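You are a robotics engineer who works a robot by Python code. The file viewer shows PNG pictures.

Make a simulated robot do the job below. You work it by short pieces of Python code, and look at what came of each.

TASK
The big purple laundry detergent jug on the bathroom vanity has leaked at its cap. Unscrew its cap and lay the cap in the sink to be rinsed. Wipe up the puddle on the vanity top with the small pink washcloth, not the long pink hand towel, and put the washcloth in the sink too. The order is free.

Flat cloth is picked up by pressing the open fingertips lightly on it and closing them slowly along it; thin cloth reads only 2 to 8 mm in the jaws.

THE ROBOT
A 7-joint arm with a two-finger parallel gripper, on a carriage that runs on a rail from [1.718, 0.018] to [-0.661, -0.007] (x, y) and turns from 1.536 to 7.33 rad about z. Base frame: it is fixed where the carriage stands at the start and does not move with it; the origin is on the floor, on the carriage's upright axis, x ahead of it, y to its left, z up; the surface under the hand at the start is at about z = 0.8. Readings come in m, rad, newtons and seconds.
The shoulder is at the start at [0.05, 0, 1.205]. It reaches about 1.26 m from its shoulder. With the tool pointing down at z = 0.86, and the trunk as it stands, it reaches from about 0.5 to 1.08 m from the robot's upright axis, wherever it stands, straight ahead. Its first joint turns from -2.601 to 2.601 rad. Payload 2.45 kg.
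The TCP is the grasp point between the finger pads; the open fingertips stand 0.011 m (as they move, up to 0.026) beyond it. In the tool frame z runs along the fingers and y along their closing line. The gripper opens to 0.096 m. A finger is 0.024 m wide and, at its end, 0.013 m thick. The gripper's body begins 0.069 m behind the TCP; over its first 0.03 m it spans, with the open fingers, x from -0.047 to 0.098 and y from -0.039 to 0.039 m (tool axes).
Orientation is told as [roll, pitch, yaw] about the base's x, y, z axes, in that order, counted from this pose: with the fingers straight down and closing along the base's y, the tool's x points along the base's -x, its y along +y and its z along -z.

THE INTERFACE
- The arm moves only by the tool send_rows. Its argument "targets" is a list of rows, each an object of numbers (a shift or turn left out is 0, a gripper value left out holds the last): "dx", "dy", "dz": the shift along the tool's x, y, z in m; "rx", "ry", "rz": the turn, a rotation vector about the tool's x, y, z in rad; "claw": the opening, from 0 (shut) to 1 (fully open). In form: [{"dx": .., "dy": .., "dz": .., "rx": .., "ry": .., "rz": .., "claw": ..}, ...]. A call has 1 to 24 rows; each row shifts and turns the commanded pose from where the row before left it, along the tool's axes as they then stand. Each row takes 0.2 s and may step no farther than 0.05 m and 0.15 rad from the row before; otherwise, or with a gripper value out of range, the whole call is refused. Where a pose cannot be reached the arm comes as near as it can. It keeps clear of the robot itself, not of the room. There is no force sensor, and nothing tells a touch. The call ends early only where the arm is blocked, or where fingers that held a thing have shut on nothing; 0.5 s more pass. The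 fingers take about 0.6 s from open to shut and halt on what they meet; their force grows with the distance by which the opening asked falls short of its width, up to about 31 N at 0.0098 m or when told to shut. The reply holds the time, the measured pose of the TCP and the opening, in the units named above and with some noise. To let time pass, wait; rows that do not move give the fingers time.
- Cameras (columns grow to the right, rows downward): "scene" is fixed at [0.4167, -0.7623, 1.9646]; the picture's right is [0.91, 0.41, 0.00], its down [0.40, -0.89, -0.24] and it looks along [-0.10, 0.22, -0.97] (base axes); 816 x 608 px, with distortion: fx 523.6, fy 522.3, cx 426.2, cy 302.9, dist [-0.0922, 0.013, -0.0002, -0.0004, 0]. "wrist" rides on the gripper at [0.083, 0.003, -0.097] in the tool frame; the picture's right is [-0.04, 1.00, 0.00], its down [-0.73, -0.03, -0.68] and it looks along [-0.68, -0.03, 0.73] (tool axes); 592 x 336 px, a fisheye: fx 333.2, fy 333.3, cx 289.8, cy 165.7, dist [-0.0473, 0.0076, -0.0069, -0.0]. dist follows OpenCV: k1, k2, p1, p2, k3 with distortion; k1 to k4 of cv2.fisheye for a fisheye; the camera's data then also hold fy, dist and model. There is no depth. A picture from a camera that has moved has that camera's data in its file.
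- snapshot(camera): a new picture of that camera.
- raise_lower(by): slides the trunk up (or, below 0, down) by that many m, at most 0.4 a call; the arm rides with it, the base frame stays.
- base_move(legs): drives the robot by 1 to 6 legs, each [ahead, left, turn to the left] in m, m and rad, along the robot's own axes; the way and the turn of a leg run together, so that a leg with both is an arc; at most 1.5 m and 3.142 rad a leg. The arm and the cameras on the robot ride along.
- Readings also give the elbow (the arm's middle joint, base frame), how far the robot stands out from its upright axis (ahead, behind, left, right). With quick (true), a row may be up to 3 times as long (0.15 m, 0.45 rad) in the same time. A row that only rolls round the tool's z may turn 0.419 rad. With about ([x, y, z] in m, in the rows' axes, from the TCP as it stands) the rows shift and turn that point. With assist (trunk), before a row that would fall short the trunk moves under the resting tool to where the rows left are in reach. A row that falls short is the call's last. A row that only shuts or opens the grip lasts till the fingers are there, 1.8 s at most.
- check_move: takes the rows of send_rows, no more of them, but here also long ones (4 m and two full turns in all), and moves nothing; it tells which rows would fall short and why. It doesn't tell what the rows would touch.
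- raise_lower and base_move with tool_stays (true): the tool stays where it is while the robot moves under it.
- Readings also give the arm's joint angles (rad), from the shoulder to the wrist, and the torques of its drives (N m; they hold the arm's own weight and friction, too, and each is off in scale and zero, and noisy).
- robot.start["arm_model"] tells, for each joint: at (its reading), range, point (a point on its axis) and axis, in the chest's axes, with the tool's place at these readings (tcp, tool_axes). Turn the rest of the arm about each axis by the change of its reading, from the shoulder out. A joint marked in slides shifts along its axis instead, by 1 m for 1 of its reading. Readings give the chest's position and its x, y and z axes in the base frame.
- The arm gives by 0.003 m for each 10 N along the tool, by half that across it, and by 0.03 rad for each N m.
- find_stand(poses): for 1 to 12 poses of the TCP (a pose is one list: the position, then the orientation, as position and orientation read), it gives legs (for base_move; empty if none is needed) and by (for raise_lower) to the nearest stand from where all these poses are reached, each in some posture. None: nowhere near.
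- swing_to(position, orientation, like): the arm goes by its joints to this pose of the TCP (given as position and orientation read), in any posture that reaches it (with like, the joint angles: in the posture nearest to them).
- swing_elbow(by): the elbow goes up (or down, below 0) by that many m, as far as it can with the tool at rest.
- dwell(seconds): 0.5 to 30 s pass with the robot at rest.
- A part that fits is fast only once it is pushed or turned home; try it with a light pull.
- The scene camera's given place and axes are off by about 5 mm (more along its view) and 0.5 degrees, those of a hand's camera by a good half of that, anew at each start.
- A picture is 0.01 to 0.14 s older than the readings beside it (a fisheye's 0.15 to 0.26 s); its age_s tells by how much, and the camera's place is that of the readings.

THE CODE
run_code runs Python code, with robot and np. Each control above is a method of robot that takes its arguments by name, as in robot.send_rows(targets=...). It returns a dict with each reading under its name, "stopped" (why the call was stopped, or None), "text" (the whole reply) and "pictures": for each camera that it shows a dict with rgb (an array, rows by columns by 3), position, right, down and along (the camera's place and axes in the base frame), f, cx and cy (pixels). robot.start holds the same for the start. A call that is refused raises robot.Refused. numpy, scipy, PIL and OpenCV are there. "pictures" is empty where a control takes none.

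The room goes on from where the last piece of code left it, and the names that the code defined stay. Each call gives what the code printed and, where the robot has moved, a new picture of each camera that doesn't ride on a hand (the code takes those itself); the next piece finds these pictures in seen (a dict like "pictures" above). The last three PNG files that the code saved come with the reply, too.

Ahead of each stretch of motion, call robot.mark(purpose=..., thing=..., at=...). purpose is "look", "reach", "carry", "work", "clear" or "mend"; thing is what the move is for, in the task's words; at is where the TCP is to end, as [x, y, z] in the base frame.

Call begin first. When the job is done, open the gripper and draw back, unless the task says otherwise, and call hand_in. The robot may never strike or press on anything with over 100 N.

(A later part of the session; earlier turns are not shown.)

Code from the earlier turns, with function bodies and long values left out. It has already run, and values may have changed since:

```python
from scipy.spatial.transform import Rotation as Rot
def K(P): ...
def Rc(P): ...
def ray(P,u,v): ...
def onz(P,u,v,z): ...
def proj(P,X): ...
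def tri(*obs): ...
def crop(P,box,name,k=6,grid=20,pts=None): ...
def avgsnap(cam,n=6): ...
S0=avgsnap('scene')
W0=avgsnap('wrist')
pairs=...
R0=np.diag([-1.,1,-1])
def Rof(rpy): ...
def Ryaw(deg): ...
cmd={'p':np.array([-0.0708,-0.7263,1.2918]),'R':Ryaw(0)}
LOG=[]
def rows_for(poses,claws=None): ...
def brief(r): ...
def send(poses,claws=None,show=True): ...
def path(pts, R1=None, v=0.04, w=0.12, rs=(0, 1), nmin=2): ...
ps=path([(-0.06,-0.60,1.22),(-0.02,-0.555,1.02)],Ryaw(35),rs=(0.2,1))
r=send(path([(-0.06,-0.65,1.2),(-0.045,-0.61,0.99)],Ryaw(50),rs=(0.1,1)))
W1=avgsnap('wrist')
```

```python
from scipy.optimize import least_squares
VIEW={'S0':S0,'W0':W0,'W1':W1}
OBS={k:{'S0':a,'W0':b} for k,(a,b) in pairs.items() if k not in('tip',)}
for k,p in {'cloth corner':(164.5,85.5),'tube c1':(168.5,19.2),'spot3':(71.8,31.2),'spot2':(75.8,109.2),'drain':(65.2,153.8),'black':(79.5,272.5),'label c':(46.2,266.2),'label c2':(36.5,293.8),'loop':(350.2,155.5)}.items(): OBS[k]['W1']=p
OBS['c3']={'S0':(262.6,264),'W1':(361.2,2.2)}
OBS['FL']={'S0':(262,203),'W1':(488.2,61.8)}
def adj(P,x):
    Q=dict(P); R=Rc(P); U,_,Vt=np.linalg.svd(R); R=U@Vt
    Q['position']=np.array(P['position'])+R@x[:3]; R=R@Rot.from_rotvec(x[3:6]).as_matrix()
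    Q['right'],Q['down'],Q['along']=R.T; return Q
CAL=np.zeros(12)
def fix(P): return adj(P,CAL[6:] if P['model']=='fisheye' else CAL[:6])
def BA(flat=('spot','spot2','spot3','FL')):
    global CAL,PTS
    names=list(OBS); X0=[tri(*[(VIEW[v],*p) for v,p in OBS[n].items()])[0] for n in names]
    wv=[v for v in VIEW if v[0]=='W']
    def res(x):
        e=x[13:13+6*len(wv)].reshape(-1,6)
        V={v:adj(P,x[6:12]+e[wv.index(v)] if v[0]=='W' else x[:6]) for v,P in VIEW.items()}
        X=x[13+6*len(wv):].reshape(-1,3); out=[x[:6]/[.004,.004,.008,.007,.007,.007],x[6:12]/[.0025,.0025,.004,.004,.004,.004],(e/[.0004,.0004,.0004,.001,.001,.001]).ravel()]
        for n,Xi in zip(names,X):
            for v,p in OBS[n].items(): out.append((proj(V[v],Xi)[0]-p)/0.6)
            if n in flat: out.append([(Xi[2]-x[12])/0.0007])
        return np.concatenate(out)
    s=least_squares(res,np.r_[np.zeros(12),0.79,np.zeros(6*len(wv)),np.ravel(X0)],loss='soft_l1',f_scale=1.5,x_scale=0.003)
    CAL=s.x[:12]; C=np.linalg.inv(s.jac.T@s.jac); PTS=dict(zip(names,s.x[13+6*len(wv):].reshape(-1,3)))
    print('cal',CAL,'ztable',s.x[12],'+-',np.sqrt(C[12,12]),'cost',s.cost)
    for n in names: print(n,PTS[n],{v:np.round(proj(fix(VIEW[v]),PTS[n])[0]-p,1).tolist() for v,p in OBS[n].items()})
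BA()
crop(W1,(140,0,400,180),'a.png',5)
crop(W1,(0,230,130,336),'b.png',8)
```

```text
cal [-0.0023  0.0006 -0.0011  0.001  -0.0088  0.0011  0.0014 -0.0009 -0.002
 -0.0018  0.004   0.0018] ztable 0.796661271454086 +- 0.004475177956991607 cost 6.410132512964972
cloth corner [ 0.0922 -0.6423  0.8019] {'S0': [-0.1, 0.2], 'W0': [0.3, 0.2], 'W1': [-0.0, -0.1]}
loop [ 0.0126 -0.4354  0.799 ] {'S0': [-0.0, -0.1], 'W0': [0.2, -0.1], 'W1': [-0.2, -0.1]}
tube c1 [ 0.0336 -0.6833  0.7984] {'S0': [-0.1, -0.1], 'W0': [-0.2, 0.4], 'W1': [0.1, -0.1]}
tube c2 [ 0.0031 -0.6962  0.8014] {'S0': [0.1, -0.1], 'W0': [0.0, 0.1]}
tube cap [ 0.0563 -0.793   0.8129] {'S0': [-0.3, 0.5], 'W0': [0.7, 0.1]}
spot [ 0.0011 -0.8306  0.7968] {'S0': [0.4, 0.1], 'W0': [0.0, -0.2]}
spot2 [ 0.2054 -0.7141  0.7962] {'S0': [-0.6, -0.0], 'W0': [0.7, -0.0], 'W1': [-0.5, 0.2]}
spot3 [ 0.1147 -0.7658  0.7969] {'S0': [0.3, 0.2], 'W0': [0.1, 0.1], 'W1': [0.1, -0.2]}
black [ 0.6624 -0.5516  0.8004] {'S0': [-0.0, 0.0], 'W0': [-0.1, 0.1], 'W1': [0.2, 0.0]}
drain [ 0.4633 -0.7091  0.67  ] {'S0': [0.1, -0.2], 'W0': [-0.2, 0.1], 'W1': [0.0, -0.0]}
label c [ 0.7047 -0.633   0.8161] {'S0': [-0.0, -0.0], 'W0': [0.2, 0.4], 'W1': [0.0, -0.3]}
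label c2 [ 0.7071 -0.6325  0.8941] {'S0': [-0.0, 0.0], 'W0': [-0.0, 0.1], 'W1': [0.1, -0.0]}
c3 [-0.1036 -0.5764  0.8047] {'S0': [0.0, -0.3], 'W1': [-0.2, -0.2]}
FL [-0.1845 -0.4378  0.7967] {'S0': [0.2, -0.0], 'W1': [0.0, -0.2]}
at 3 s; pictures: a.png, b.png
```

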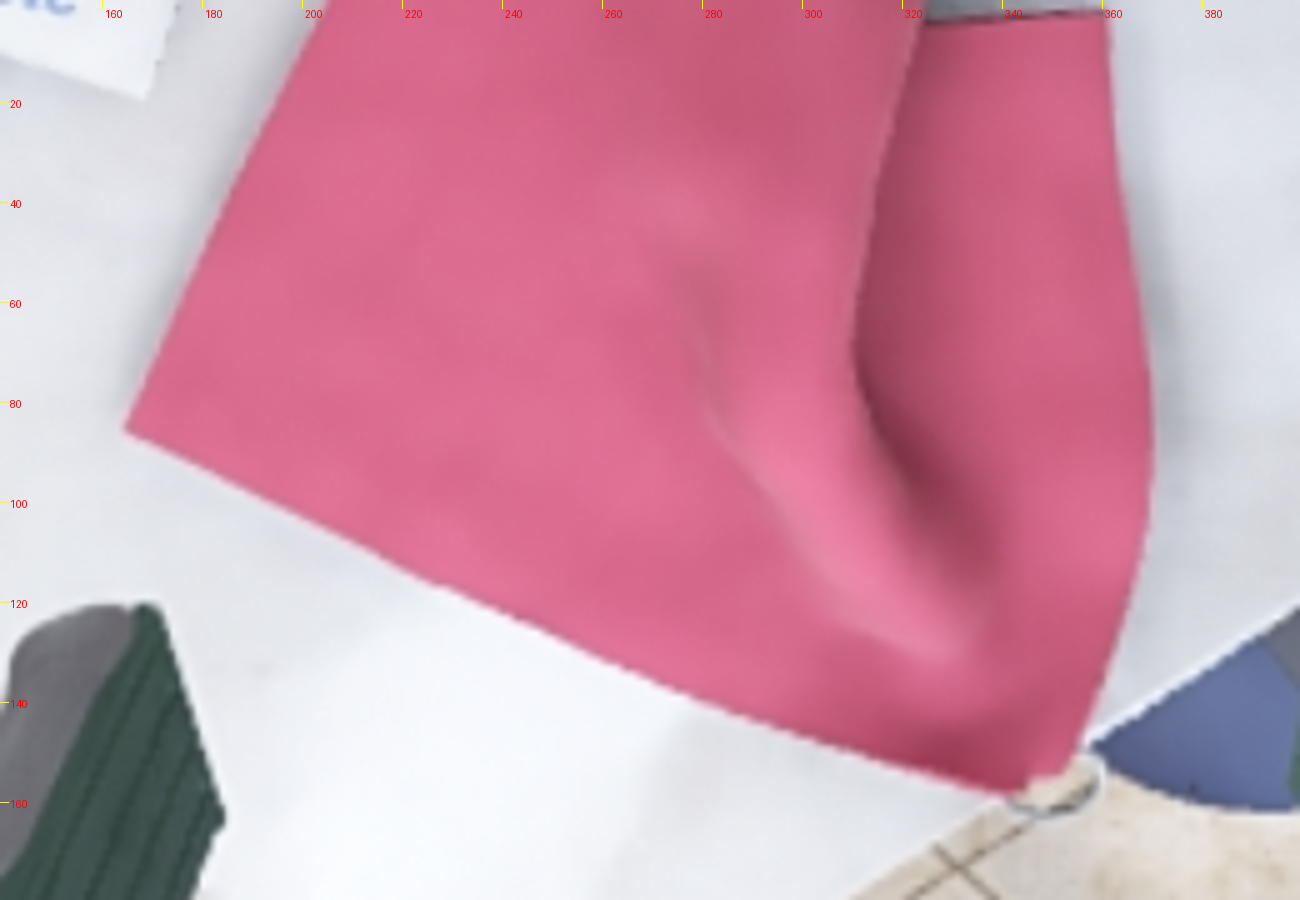

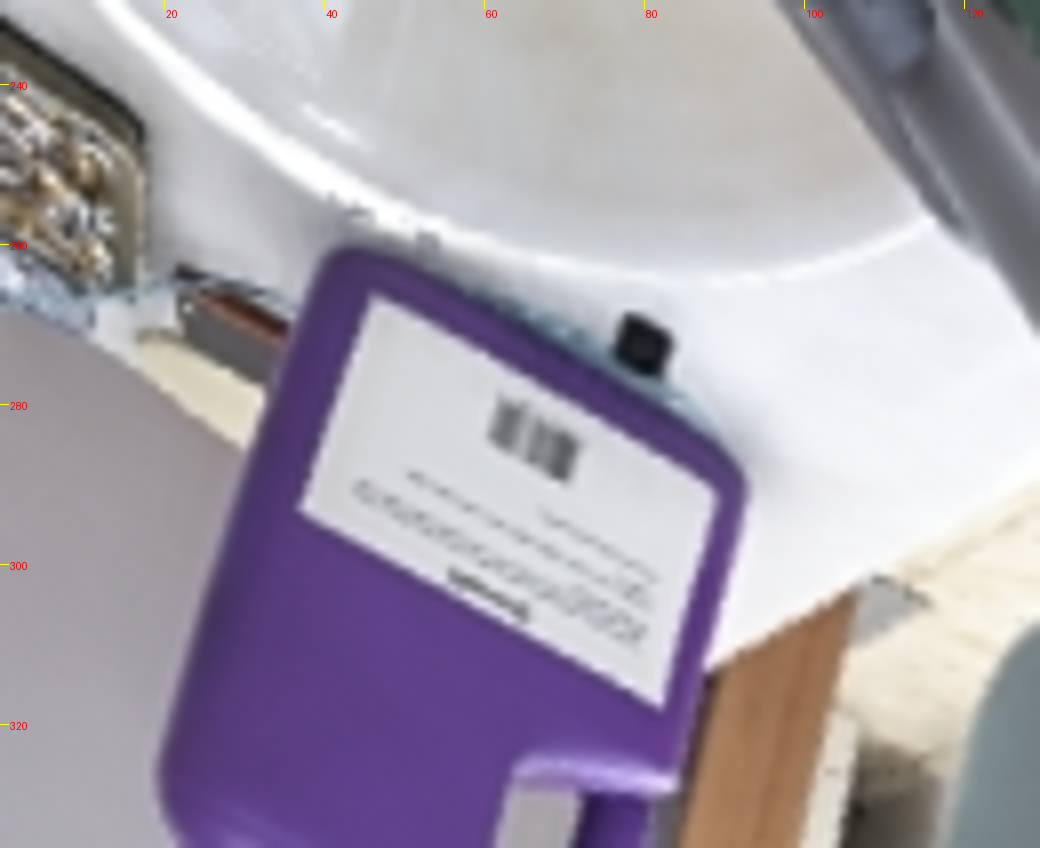

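```python
for z in (0.80,0.82,0.835): print(onz(fix(W1),295,60,z),onz(fix(S0),295,267,z))
# finger linkage from the wrist picture
def intool(P,u,v,x):
    d=cmd['R'].T@ray(P,u,v); o=cmd['R'].T@(np.array(P['position'])-np.array(r['position'])); return o+d*(x-o[0])/d[0]
for p in [(103.5,204),(478,194),(168,120.5),(408.5,112.5),(188,318),(392,312)]: print(intool(fix(W1),*p,0.012))
for p in [(184,163),(398,155)]: print(intool(fix(W1),*p,-0.012))
G=np.array([-0.018,-0.564])
robot.mark(purpose='reach',thing='small pink washcloth',at=[G[0],G[1],0.82])
ps=path([(-0.022,-0.571,0.93),(G[0],G[1],0.868)])
r=send(ps,list(np.linspace(1,0.75,len(ps)+1)[1:]))
W2=avgsnap('wrist');S2=avgsnap('scene')
crop(W2,(0,0,592,336),'a.png',3); crop(S2,(200,170,400,350),'b.png',5)
```

```text
[-0.0201 -0.5688  0.8   ] [-0.0306 -0.5515  0.8   ]
[-0.0259 -0.576   0.82  ] [-0.0229 -0.5551  0.82  ]
[-0.0303 -0.5813  0.835 ] [-0.0172 -0.5579  0.835 ]
[ 0.012  -0.0599 -0.0365]
[ 0.012   0.0635 -0.0373]
[ 0.012  -0.0479  0.0092]
[0.012  0.0513 0.0085]
[ 0.012  -0.0221 -0.0728]
[ 0.012   0.0261 -0.0723]
[-0.012  -0.0466  0.0091]
[-0.012   0.051   0.0095]
t 4.3 pos [-0.0172, -0.5631, 0.8652] ori [-0.002, -0.001, 0.872] w 0.0721 stopped None
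  err [ 0.0008  0.0009 -0.0028] q [1.691, 1.358, 0.051, 0.068, 0.002, -1.358, -2.564] tau [1.17, 19.58, -6.29, -6.53, -0.11, 0.07, 0.28]
at 4 s; pictures: scene, a.png, b.png
```

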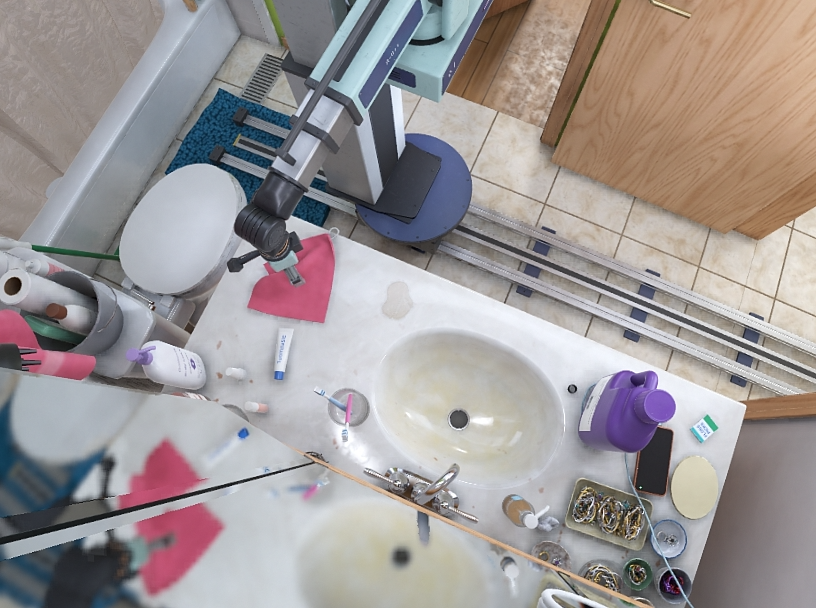

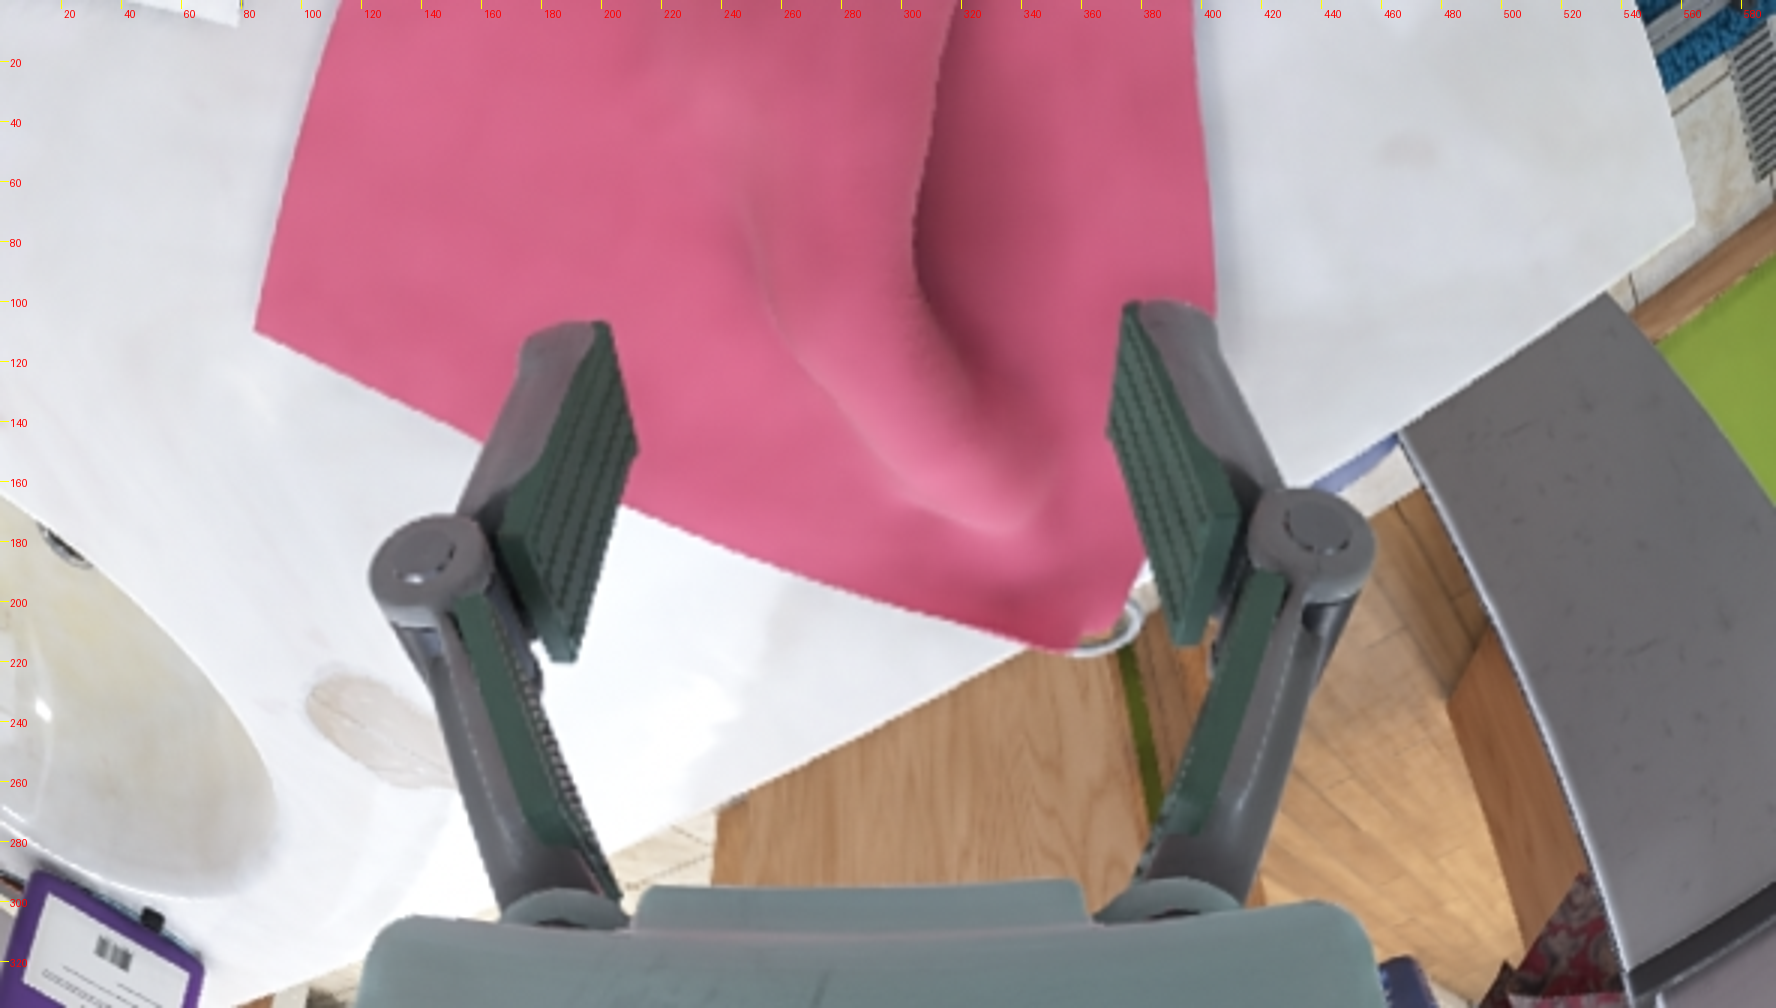

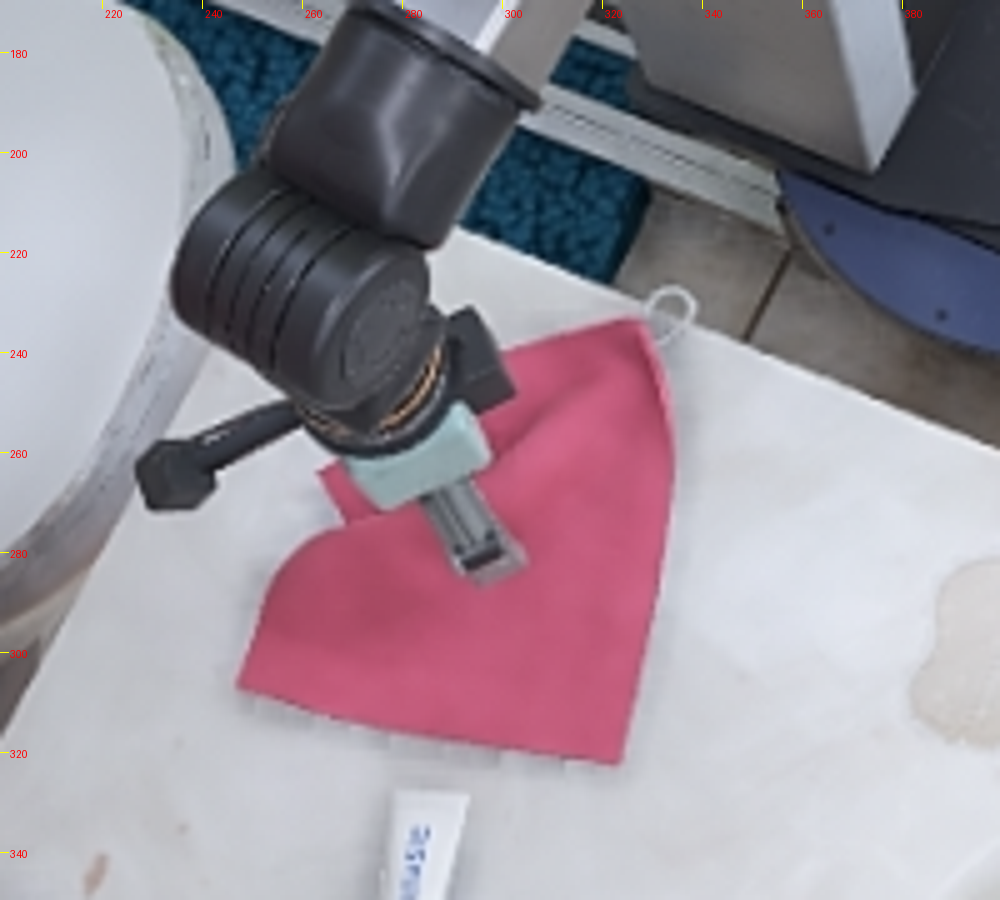

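```python
VIEW['W2']=W2
for k,p in {'cloth corner':(84.3,109.5),'tube c1':(78.8,8.5),'black':(50.2,306.2),'label c':(15.2,296.5),'FL':(565.5,74)}.items(): OBS[k]['W2']=p
OBS['spot4']={'W1':(410.2,48.8),'W2':(469,50)}
BA(('spot','spot2','spot3','FL','spot4'))
q=robot.snapshot(camera='wrist'); print({k:v for k,v in q.items() if k!='pictures'})
print(W2['position'], W2['position']-cmd['R']@np.array([.083,.003,-.097]))
for p in [(201,107),(374.5,100),(143,185),(439,175)]: print(intool(fix(W2),*p,0.012),intool(W2,*p,0.012))
for p in [(212,150),(368.5,143)]: print(intool(fix(W2),*p,-0.012),intool(W2,*p,-0.012))
print(r['chest position'])
ey=cmd['R'][:,1]; ex=cmd['R'][:,0]
pts=[np.r_[G,0.802]+ey*a+ex*b for a in(-.049,-.036,.036,.049) for b in(-.012,.012)]
crop(W2,(60,0,460,230),'a.png',3,pts=proj(fix(W2),pts))
```

```text
cal [-0.0015  0.0013 -0.0062  0.0012 -0.0066  0.0009  0.0014 -0.0012 -0.0015
 -0.0027  0.0043  0.0027] ztable 0.7932969299466486 +- 0.0037436266708082834 cost 9.233874993593556
cloth corner [ 0.094  -0.6418  0.799 ] {'S0': [-0.2, 0.2], 'W0': [0.3, 0.2], 'W1': [-0.1, -0.1], 'W2': [-0.0, -0.1]}
loop [ 0.0139 -0.4333  0.7963] {'S0': [-0.1, -0.2], 'W0': [0.4, -0.1], 'W1': [-0.4, -0.1]}
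tube c1 [ 0.0355 -0.6825  0.7948] {'S0': [0.2, -0.1], 'W0': [-0.1, 0.5], 'W1': [0.3, 0.6], 'W2': [-0.2, -0.7]}
tube c2 [ 0.0045 -0.6957  0.7985] {'S0': [0.1, -0.2], 'W0': [0.0, 0.1]}
tube cap [ 0.0579 -0.793   0.8099] {'S0': [-0.3, 0.5], 'W0': [0.6, 0.1]}
spot [ 0.0024 -0.8308  0.7934] {'S0': [0.5, 0.0], 'W0': [-0.0, -0.2]}
spot2 [ 0.2081 -0.7139  0.793 ] {'S0': [-0.5, 0.1], 'W0': [0.6, 0.0], 'W1': [-0.3, 0.2]}
spot3 [ 0.1166 -0.766   0.7936] {'S0': [0.3, 0.3], 'W0': [-0.0, 0.1], 'W1': [0.3, -0.0]}
black [ 0.6681 -0.5501  0.7973] {'S0': [0.0, -0.0], 'W0': [0.0, 0.1], 'W1': [0.5, -0.0], 'W2': [-0.4, -0.1]}
drain [ 0.4676 -0.7088  0.6661] {'S0': [0.0, -0.1], 'W0': [-0.2, 0.2], 'W1': [0.2, 0.0]}
label c [ 0.7108 -0.6324  0.8126] {'S0': [-0.1, 0.1], 'W0': [0.2, 0.4], 'W1': [0.2, -0.5], 'W2': [-0.1, 0.2]}
label c2 [ 0.7127 -0.6319  0.8918] {'S0': [-0.0, 0.0], 'W0': [-0.0, 0.3], 'W1': [0.3, -0.1]}
c3 [-0.1033 -0.5749  0.8008] {'S0': [0.0, -0.4], 'W1': [-0.3, -0.1]}
FL [-0.185  -0.4355  0.7933] {'S0': [-0.0, -0.1], 'W1': [-0.3, -0.6], 'W2': [0.2, 0.3]}
spot4 [-0.114  -0.5032  0.7932] {'W1': [-0.4, -0.0], 'W2': [0.4, -0.1]}
{'stopped': None, 'text': 'taken', 'taken': ''}
[-0.0734 -0.6232  0.9632] [-0.0178 -0.5615  0.8662]
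[ 0.012  -0.0336  0.017 ] [ 0.012  -0.0348  0.0148]
[0.012  0.039  0.0176] [0.012  0.0362 0.0157]
[ 0.012 -0.045 -0.028] [ 0.012  -0.0457 -0.0293]
[ 0.012   0.052  -0.0275] [ 0.012   0.049  -0.0285]
[-0.012  -0.0332  0.0172] [-0.012  -0.0347  0.0158]
[-0.012   0.0392  0.0186] [-0.012   0.0365  0.0174]
[-0.0002, 0.0002, 1.206]
at 4 s; pictures: a.png
```

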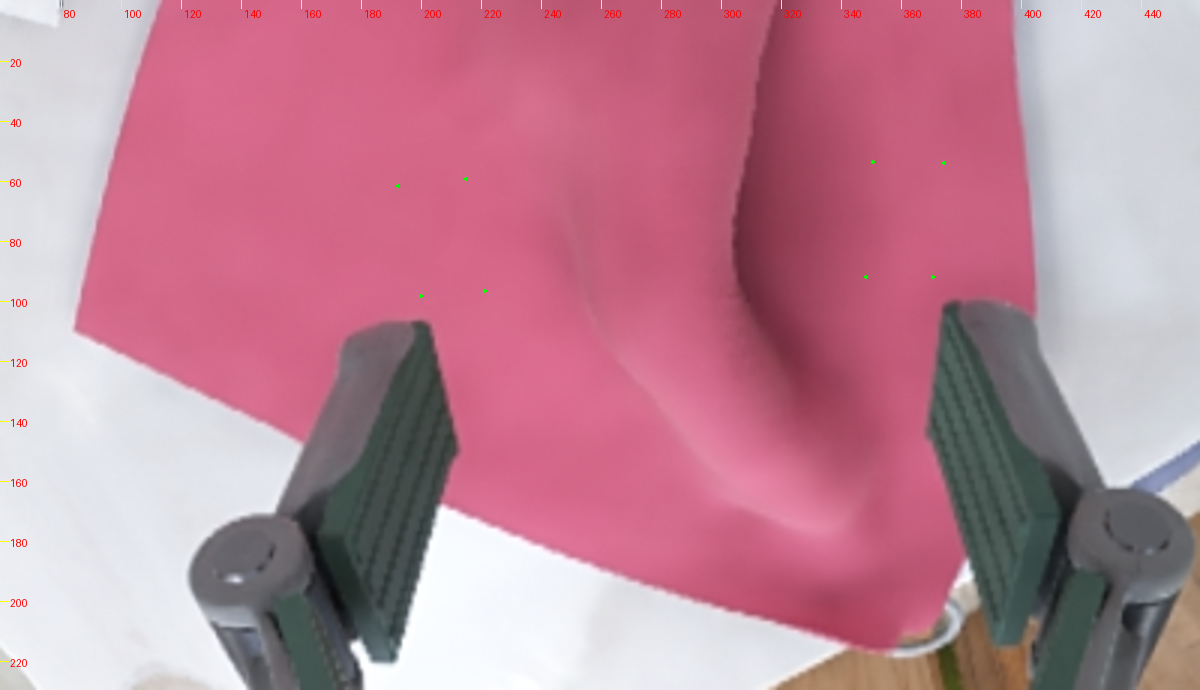

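```python
def tip(w): return 0.026-0.055*(1-np.sqrt(1-((w/2-0.0103)/0.055)**2))
r=send(path([(G[0],G[1],0.8165)],v=0.014))
W3=avgsnap('wrist',3)
crop(W3,(0,0,592,336),'a.png',2)
```

```text
t 5.6 pos [-0.0187, -0.5642, 0.8219] ori [-0.002, 0.001, 0.872] w 0.0744 stopped None
  err [-0.0007 -0.0002  0.0054] q [1.691, 1.285, 0.058, 0.075, 0.002, -1.283, -2.564] tau [0.26, 10.52, -4.55, -4.25, -0.06, 0.15, 0.22]
at 6 s; pictures: scene, a.png
```

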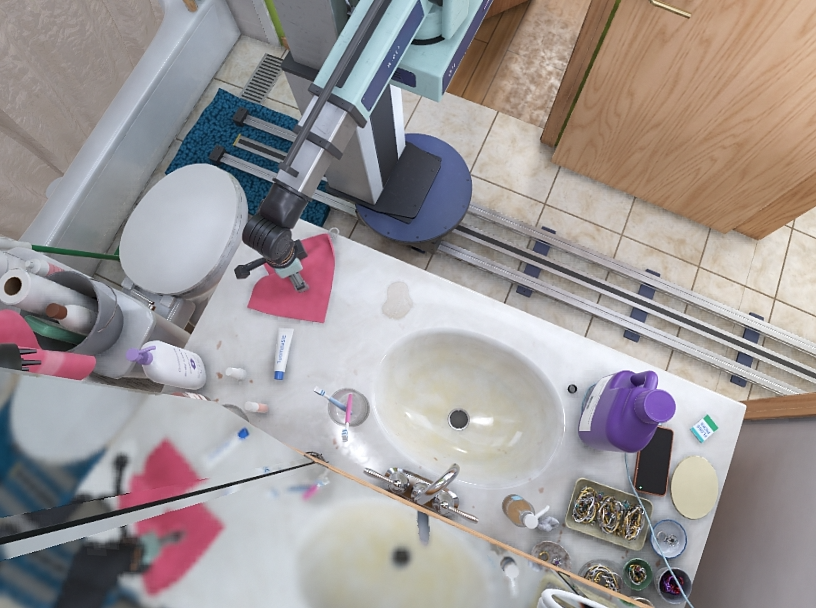

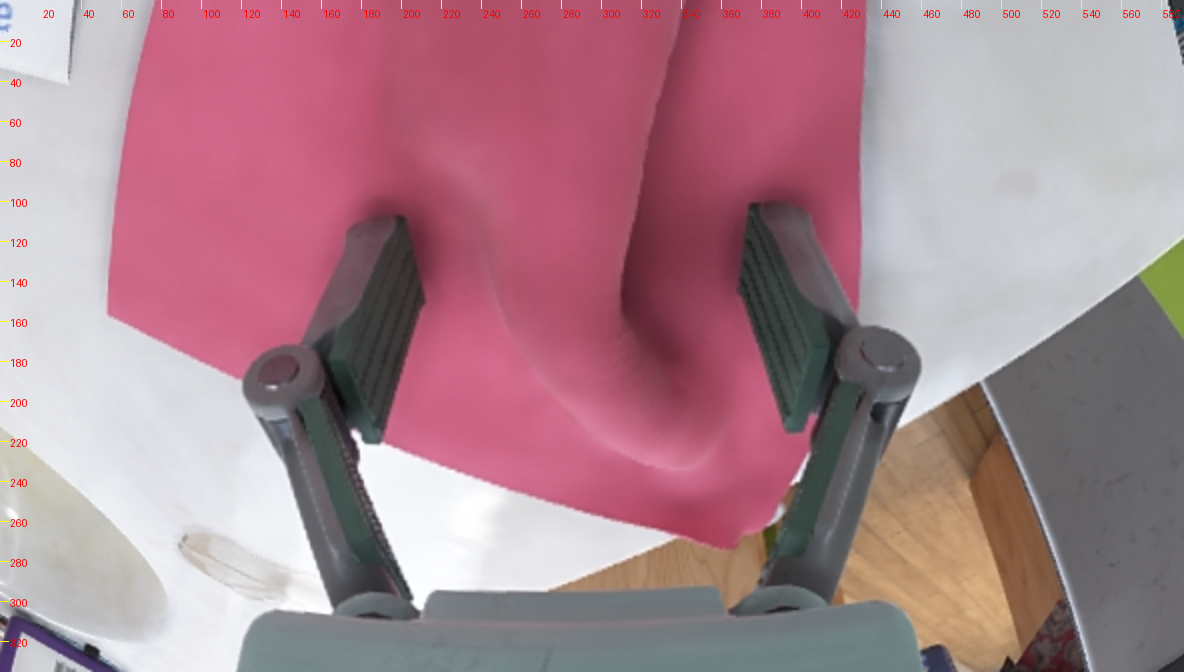

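```python
cl=[0.72,0.64,0.55,0.46,0.37,0.28,0.2,0.13,0.0,0.0]
ps=[(np.r_[G,0.803+tip(c*0.096+0.003)-0.0008],cmd['R']) for c in cl]
r=send(ps,cl)
W4=avgsnap('wrist',3);S4=avgsnap('scene',3)
crop(W4,(0,0,592,336),'a.png',2); crop(S4,(220,190,440,370),'b.png',5)
```

```text
t 13.2 pos [-0.0176, -0.5634, 0.8296] ori [-0.002, -0.002, 0.874] w 0.0084 stopped None
  err [0.0004 0.0006 0.0021] q [1.691, 1.297, 0.056, 0.073, 0.002, -1.299, -2.566] tau [0.86, 15.03, -5.99, -7.13, -0.09, -0.11, 0.21]
at 13 s; pictures: scene, a.png, b.png
```

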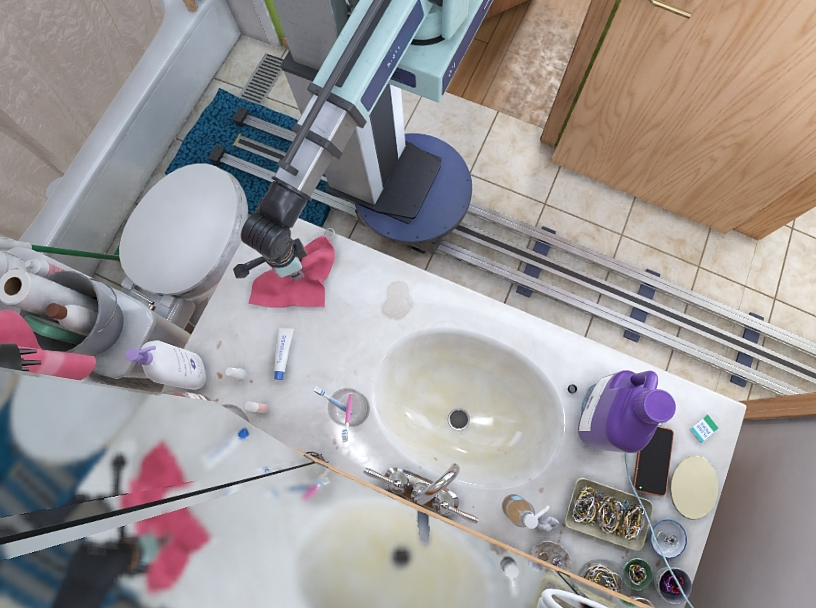

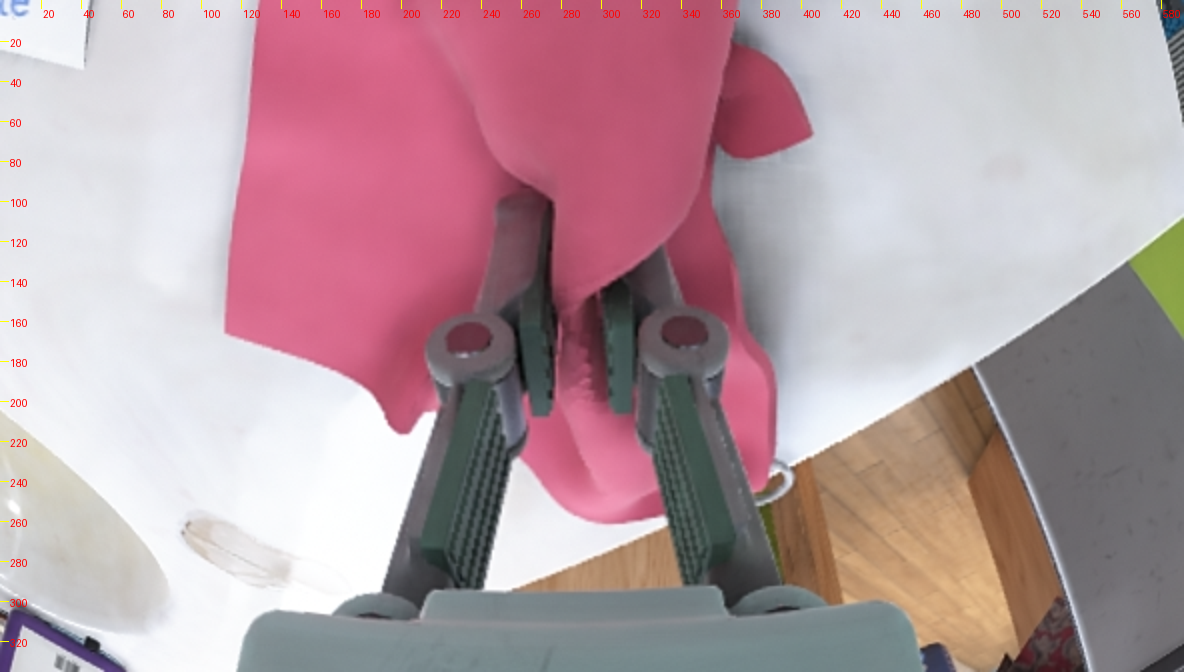

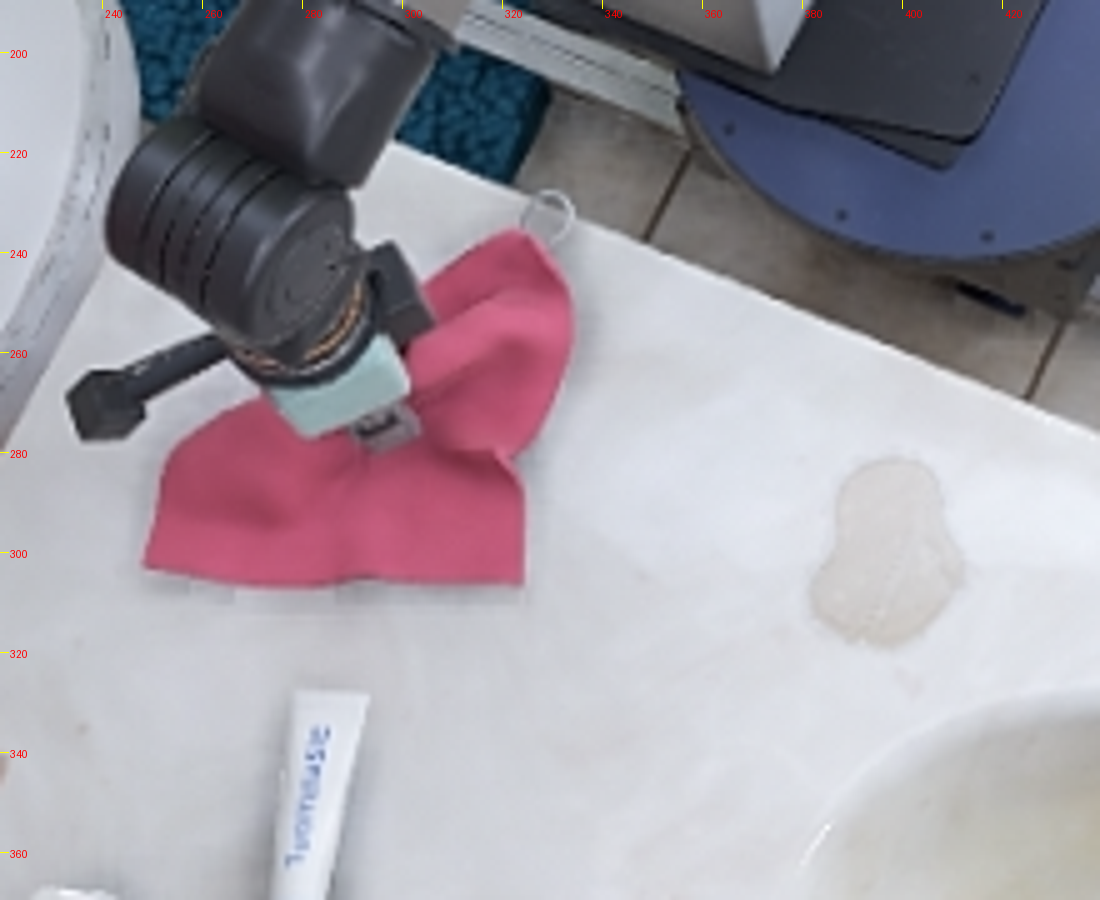

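```python
import inspect
ZT=0.7995
def BA(flat=('spot','spot2','spot3','FL','spot4'),verbose=True):
    global CAL,PTS
    names=list(OBS); X0=[tri(*[(VIEW[v],*p) for v,p in OBS[n].items()])[0] for n in names]
    wv=[v for v in VIEW if v[0]=='W']
    def res(x):
        e=x[13:13+6*len(wv)].reshape(-1,6)
        V={v:adj(P,x[6:12]+e[wv.index(v)] if v[0]=='W' else x[:6]) for v,P in VIEW.items()}
        X=x[13+6*len(wv):].reshape(-1,3); out=[x[:6]/[.004,.004,.008,.007,.007,.007],x[6:12]/[.002,.002,.003,.004,.004,.004],(e/[.0004,.0004,.0004,.0015,.0015,.0015]).ravel(),[(x[12]-ZT)/0.001]]
        for n,Xi in zip(names,X):
            for v,p in OBS[n].items(): out.append((proj(V[v],Xi)[0]-p)/0.6)
            if n in flat: out.append([(Xi[2]-x[12])/0.0007])
        return np.concatenate(out)
    s=least_squares(res,np.r_[np.zeros(12),0.79,np.zeros(6*len(wv)),np.ravel(X0)],loss='soft_l1',f_scale=1.5,x_scale=0.003)
    CAL=s.x[:12]; PTS=dict(zip(names,s.x[13+6*len(wv):].reshape(-1,3)))
    print('cal',CAL,'ztable',s.x[12],'cost',s.cost)
    if verbose:
        for n in names: print(n,PTS[n],{v:np.round(proj(fix(VIEW[v]),PTS[n])[0]-p,1).tolist() for v,p in OBS[n].items()})
BA()
out=[(398,281),(405,283),(408,292),(412.5,304),(407,312),(397,318.5),(388,316),(381.5,308),(386,298),(388,286)]
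PUD=np.array([onz(fix(S0),*p,0.8) for p in out]); print(PUD,PUD.mean(0))
PC=PUD.mean(0)[:2]; u_,s_,vt=np.linalg.svd(PUD[:,:2]-PC); print(vt,(PUD[:,:2]-PC)@vt.T)
```

```text
cal [-0.0019  0.0009 -0.0077  0.001  -0.0077  0.001   0.0012  0.0008 -0.0054
 -0.0038  0.0029  0.0019] ztable 0.7989735447157553 cost 10.823573088131383
cloth corner [ 0.0935 -0.6429  0.804 ] {'S0': [-0.1, 0.2], 'W0': [0.4, 0.3], 'W1': [0.1, -0.2], 'W2': [-0.2, 0.0]}
loop [ 0.0135 -0.435   0.8013] {'S0': [-0.1, -0.2], 'W0': [0.4, 0.0], 'W1': [-0.4, -0.2]}
tube c1 [ 0.0352 -0.6836  0.7995] {'S0': [0.3, -0.1], 'W0': [-0.0, 0.6], 'W1': [0.4, 0.5], 'W2': [-0.4, -0.6]}
tube c2 [ 0.0041 -0.6967  0.8033] {'S0': [0.1, -0.2], 'W0': [0.1, 0.2]}
tube cap [ 0.0574 -0.7939  0.8149] {'S0': [-0.3, 0.5], 'W0': [0.7, 0.2]}
spot [ 0.002  -0.8316  0.7991] {'S0': [0.3, 0.0], 'W0': [0.1, -0.1]}
spot2 [ 0.2072 -0.715   0.7986] {'S0': [-0.6, 0.0], 'W0': [0.7, 0.1], 'W1': [-0.3, 0.2]}
spot3 [ 0.1159 -0.7669  0.7992] {'S0': [0.2, 0.2], 'W0': [0.1, 0.3], 'W1': [0.3, -0.0]}
black [ 0.6655 -0.5518  0.8038] {'S0': [0.1, -0.0], 'W0': [0.1, 0.2], 'W1': [0.5, -0.1], 'W2': [-0.6, 0.0]}
drain [ 0.4659 -0.71    0.6728] {'S0': [0.0, -0.1], 'W0': [-0.1, 0.2], 'W1': [0.2, 0.0]}
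label c [ 0.7081 -0.6339  0.8192] {'S0': [-0.0, 0.1], 'W0': [0.2, 0.4], 'W1': [0.3, -0.5], 'W2': [-0.2, 0.3]}
label c2 [ 0.71   -0.6333  0.8982] {'S0': [-0.0, 0.0], 'W0': [0.0, 0.3], 'W1': [0.3, -0.0]}
c3 [-0.1034 -0.5763  0.8059] {'S0': [0.0, -0.4], 'W1': [-0.3, -0.2]}
FL [-0.1844 -0.4379  0.7988] {'S0': [-0.1, 0.0], 'W1': [-0.4, -0.6], 'W2': [0.5, 0.5]}
spot4 [-0.114  -0.5052  0.7989] {'W1': [-0.4, -0.0], 'W2': [0.5, 0.0]}
[[ 0.207  -0.4832  0.8   ]
 [ 0.224  -0.481   0.8   ]
 [ 0.2395 -0.4979  0.8   ]
 [ 0.2609 -0.5198  0.8   ]
 [ 0.2573 -0.5422  0.8   ]
 [ 0.2428 -0.5655  0.8   ]
 [ 0.2214 -0.5686  0.8   ]
 [ 0.1997 -0.5576  0.8   ]
 [ 0.199  -0.5318  0.8   ]
 [ 0.1909 -0.5038  0.8   ]] [ 0.2242 -0.5251  0.8   ]
[[ 0.2331 -0.9725]
 [-0.9725 -0.2331]] [[-0.0447  0.007 ]
 [-0.043  -0.01  ]
 [-0.0229 -0.0211]
 [ 0.0033 -0.0369]
 [ 0.0243 -0.0282]
 [ 0.0435 -0.0086]
 [ 0.0416  0.0129]
 [ 0.0259  0.0314]
 [ 0.0006  0.0261]
 [-0.0286  0.0275]]
at 13 s; pictures: none, as the robot has not moved
```

```python
ZW=0.8275
robot.mark(purpose='carry',thing='small pink washcloth',at=[0.165,-0.51,ZW])
r=send(path([(-0.015,-0.56,0.865),(0.14,-0.52,0.865),(0.165,-0.51,ZW)],v=0.032))
if not r['stopped'] and r['gripper_width']>0.003:
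    robot.mark(purpose='work',thing='puddle on the vanity top',at=[PC[0],PC[1],ZW])
    th=np.linspace(0,4.75*np.pi,300); k=np.interp(th,[0,1.7*np.pi,2.3*np.pi,3.6*np.pi,4.75*np.pi],[1,0.95,0.55,0.45,0.0])
    sp=PC+np.outer(-0.039*k*np.cos(th),vt[0])+np.outer(-0.029*k*np.sin(th),vt[1])
    sp=np.vstack([[0.165,-0.51],[0.19,-0.496],sp]); L=np.r_[0,np.cumsum(np.linalg.norm(np.diff(sp,axis=0),axis=1))]; print(L[-1])
    ps=[(np.array([np.interp(l,L,sp[:,0]),np.interp(l,L,sp[:,1]),ZW]),cmd['R']) for l in np.linspace(0,L[-1],25)[1:]]
    r=send(ps)
W5=avgsnap('wrist',3);S5=avgsnap('scene',3)
crop(W5,(0,0,592,336),'a.png',2); crop(S5,(260,200,480,380),'b.png',5)
```

```text
t 15.4 pos [0.1647, -0.5111, 0.8295] ori [0.001, 0.002, 0.875] w 0.0084 stopped None
  err [-0.0003 -0.0011  0.002 ] q [1.349, 1.276, 0.035, 0.051, -0.002, -1.276, -2.222] tau [-0.43, 13.83, -7.05, -6.87, 0.56, 0.06, 0.28]
0.3865101954789492
t 20.7 pos [0.2241, -0.5229, 0.8297] ori [0.001, -0.001, 0.875] w 0.0084 stopped None
  err [-0.0001  0.0022  0.0022] q [1.25, 1.29, 0.051, 0.065, 0.0, -1.293, -2.124] tau [0.31, 16.54, -4.62, -3.06, 0.14, 0.44, 0.21]
at 21 s; pictures: scene, a.png, b.png
```

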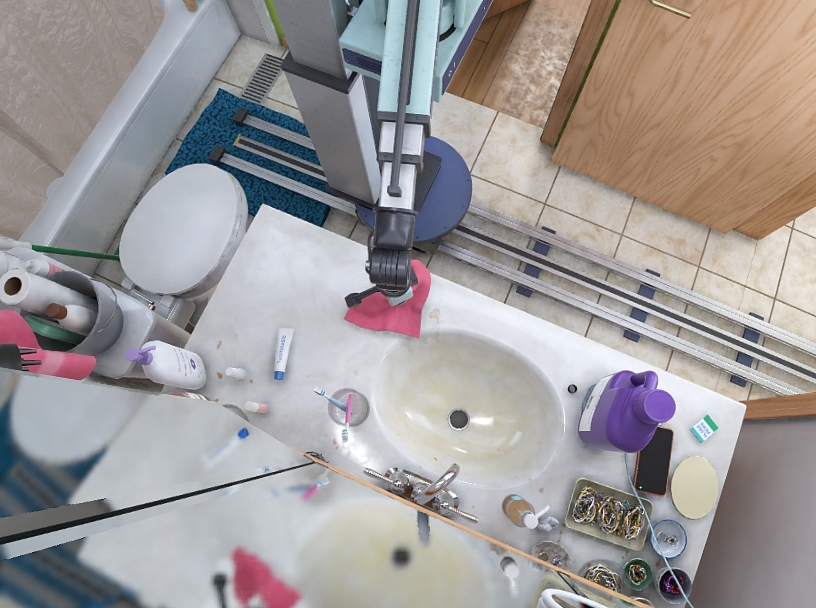

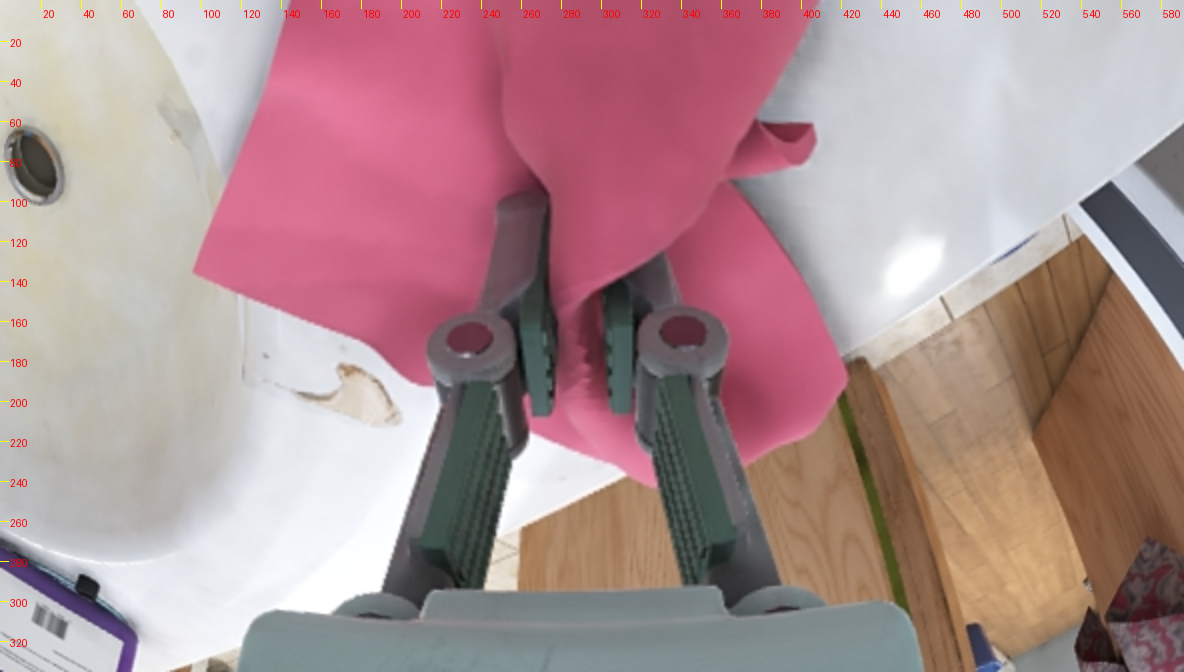

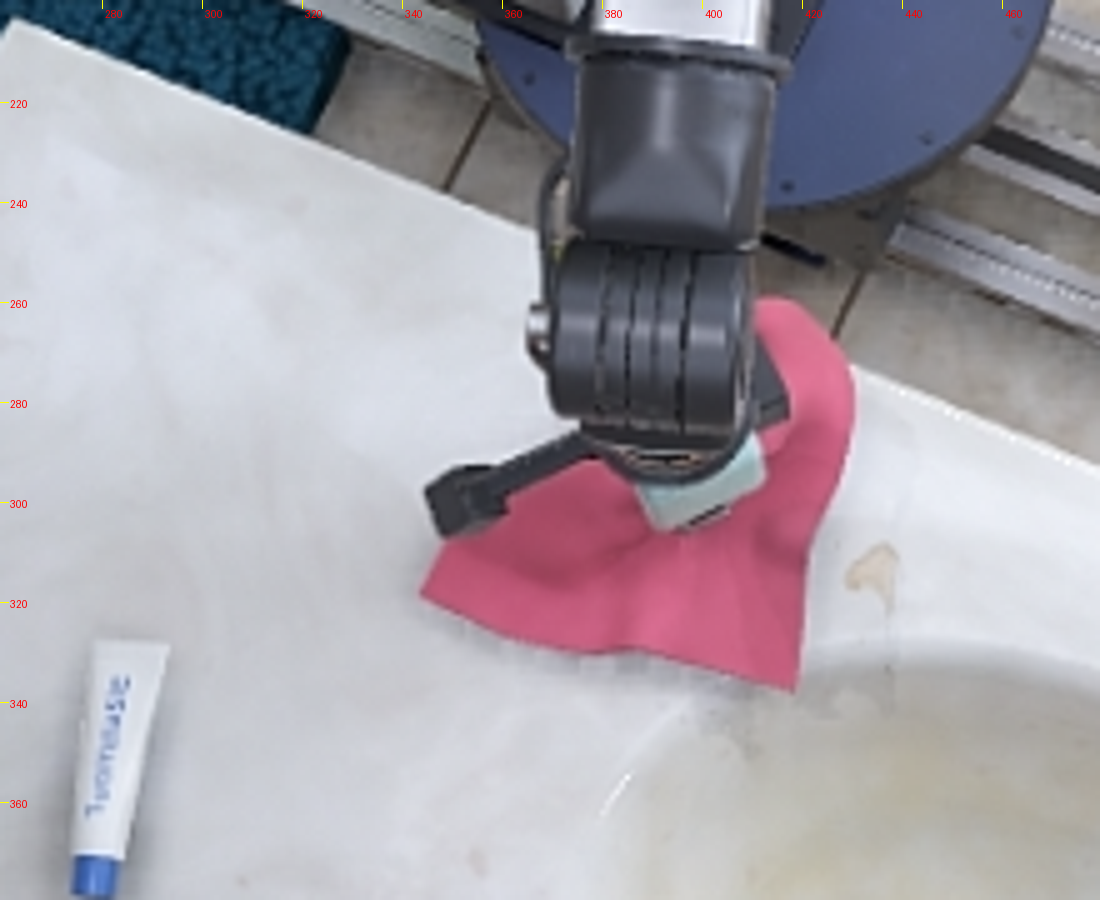

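```python
def diffimg(S,box,name,k=5,g=6):
    a=S['rgb'].astype(float);b=S0['rgb'].astype(float)
    gain=np.median(b[340:470,480:570].reshape(-1,3)/np.maximum(a[340:470,480:570].reshape(-1,3),1),0)
    D=dict(S);D['rgb']=np.clip(128+g*(a*gain-b),0,255).astype(np.uint8);crop(D,box,name,k)
S5=avgsnap('scene',8);W5=avgsnap('wrist',6)
diffimg(S5,(300,230,500,400),'a.png',6)
crop(W5,(40,20,320,280),'b.png',4)
crop(S5,(380,260,480,370),'c.png',9,grid=10)
for p in [(429,316),(437,308),(438,320),(437,333),(407,345)]: print(onz(fix(S5),*p,0.8))
for p in [(170,182),(200,209),(150,197),(122,188),(132,176),(90,60),(280,238)]: print(onz(fix(W5),*p,0.8))
```

```text
[ 0.3073 -0.5301  0.8   ]
[ 0.3163 -0.5054  0.8   ]
[ 0.3299 -0.5303  0.8   ]
[ 0.3401 -0.5589  0.8   ]
[ 0.2894 -0.612   0.8   ]
[ 0.3075 -0.5337  0.8   ]
[ 0.3136 -0.5062  0.8   ]
[ 0.3302 -0.5354  0.8   ]
[ 0.3384 -0.5535  0.8   ]
[ 0.3225 -0.5537  0.8   ]
[ 0.2704 -0.6118  0.8   ]
[ 0.2972 -0.4495  0.8   ]
at 23 s; pictures: a.png, b.png, c.png
```

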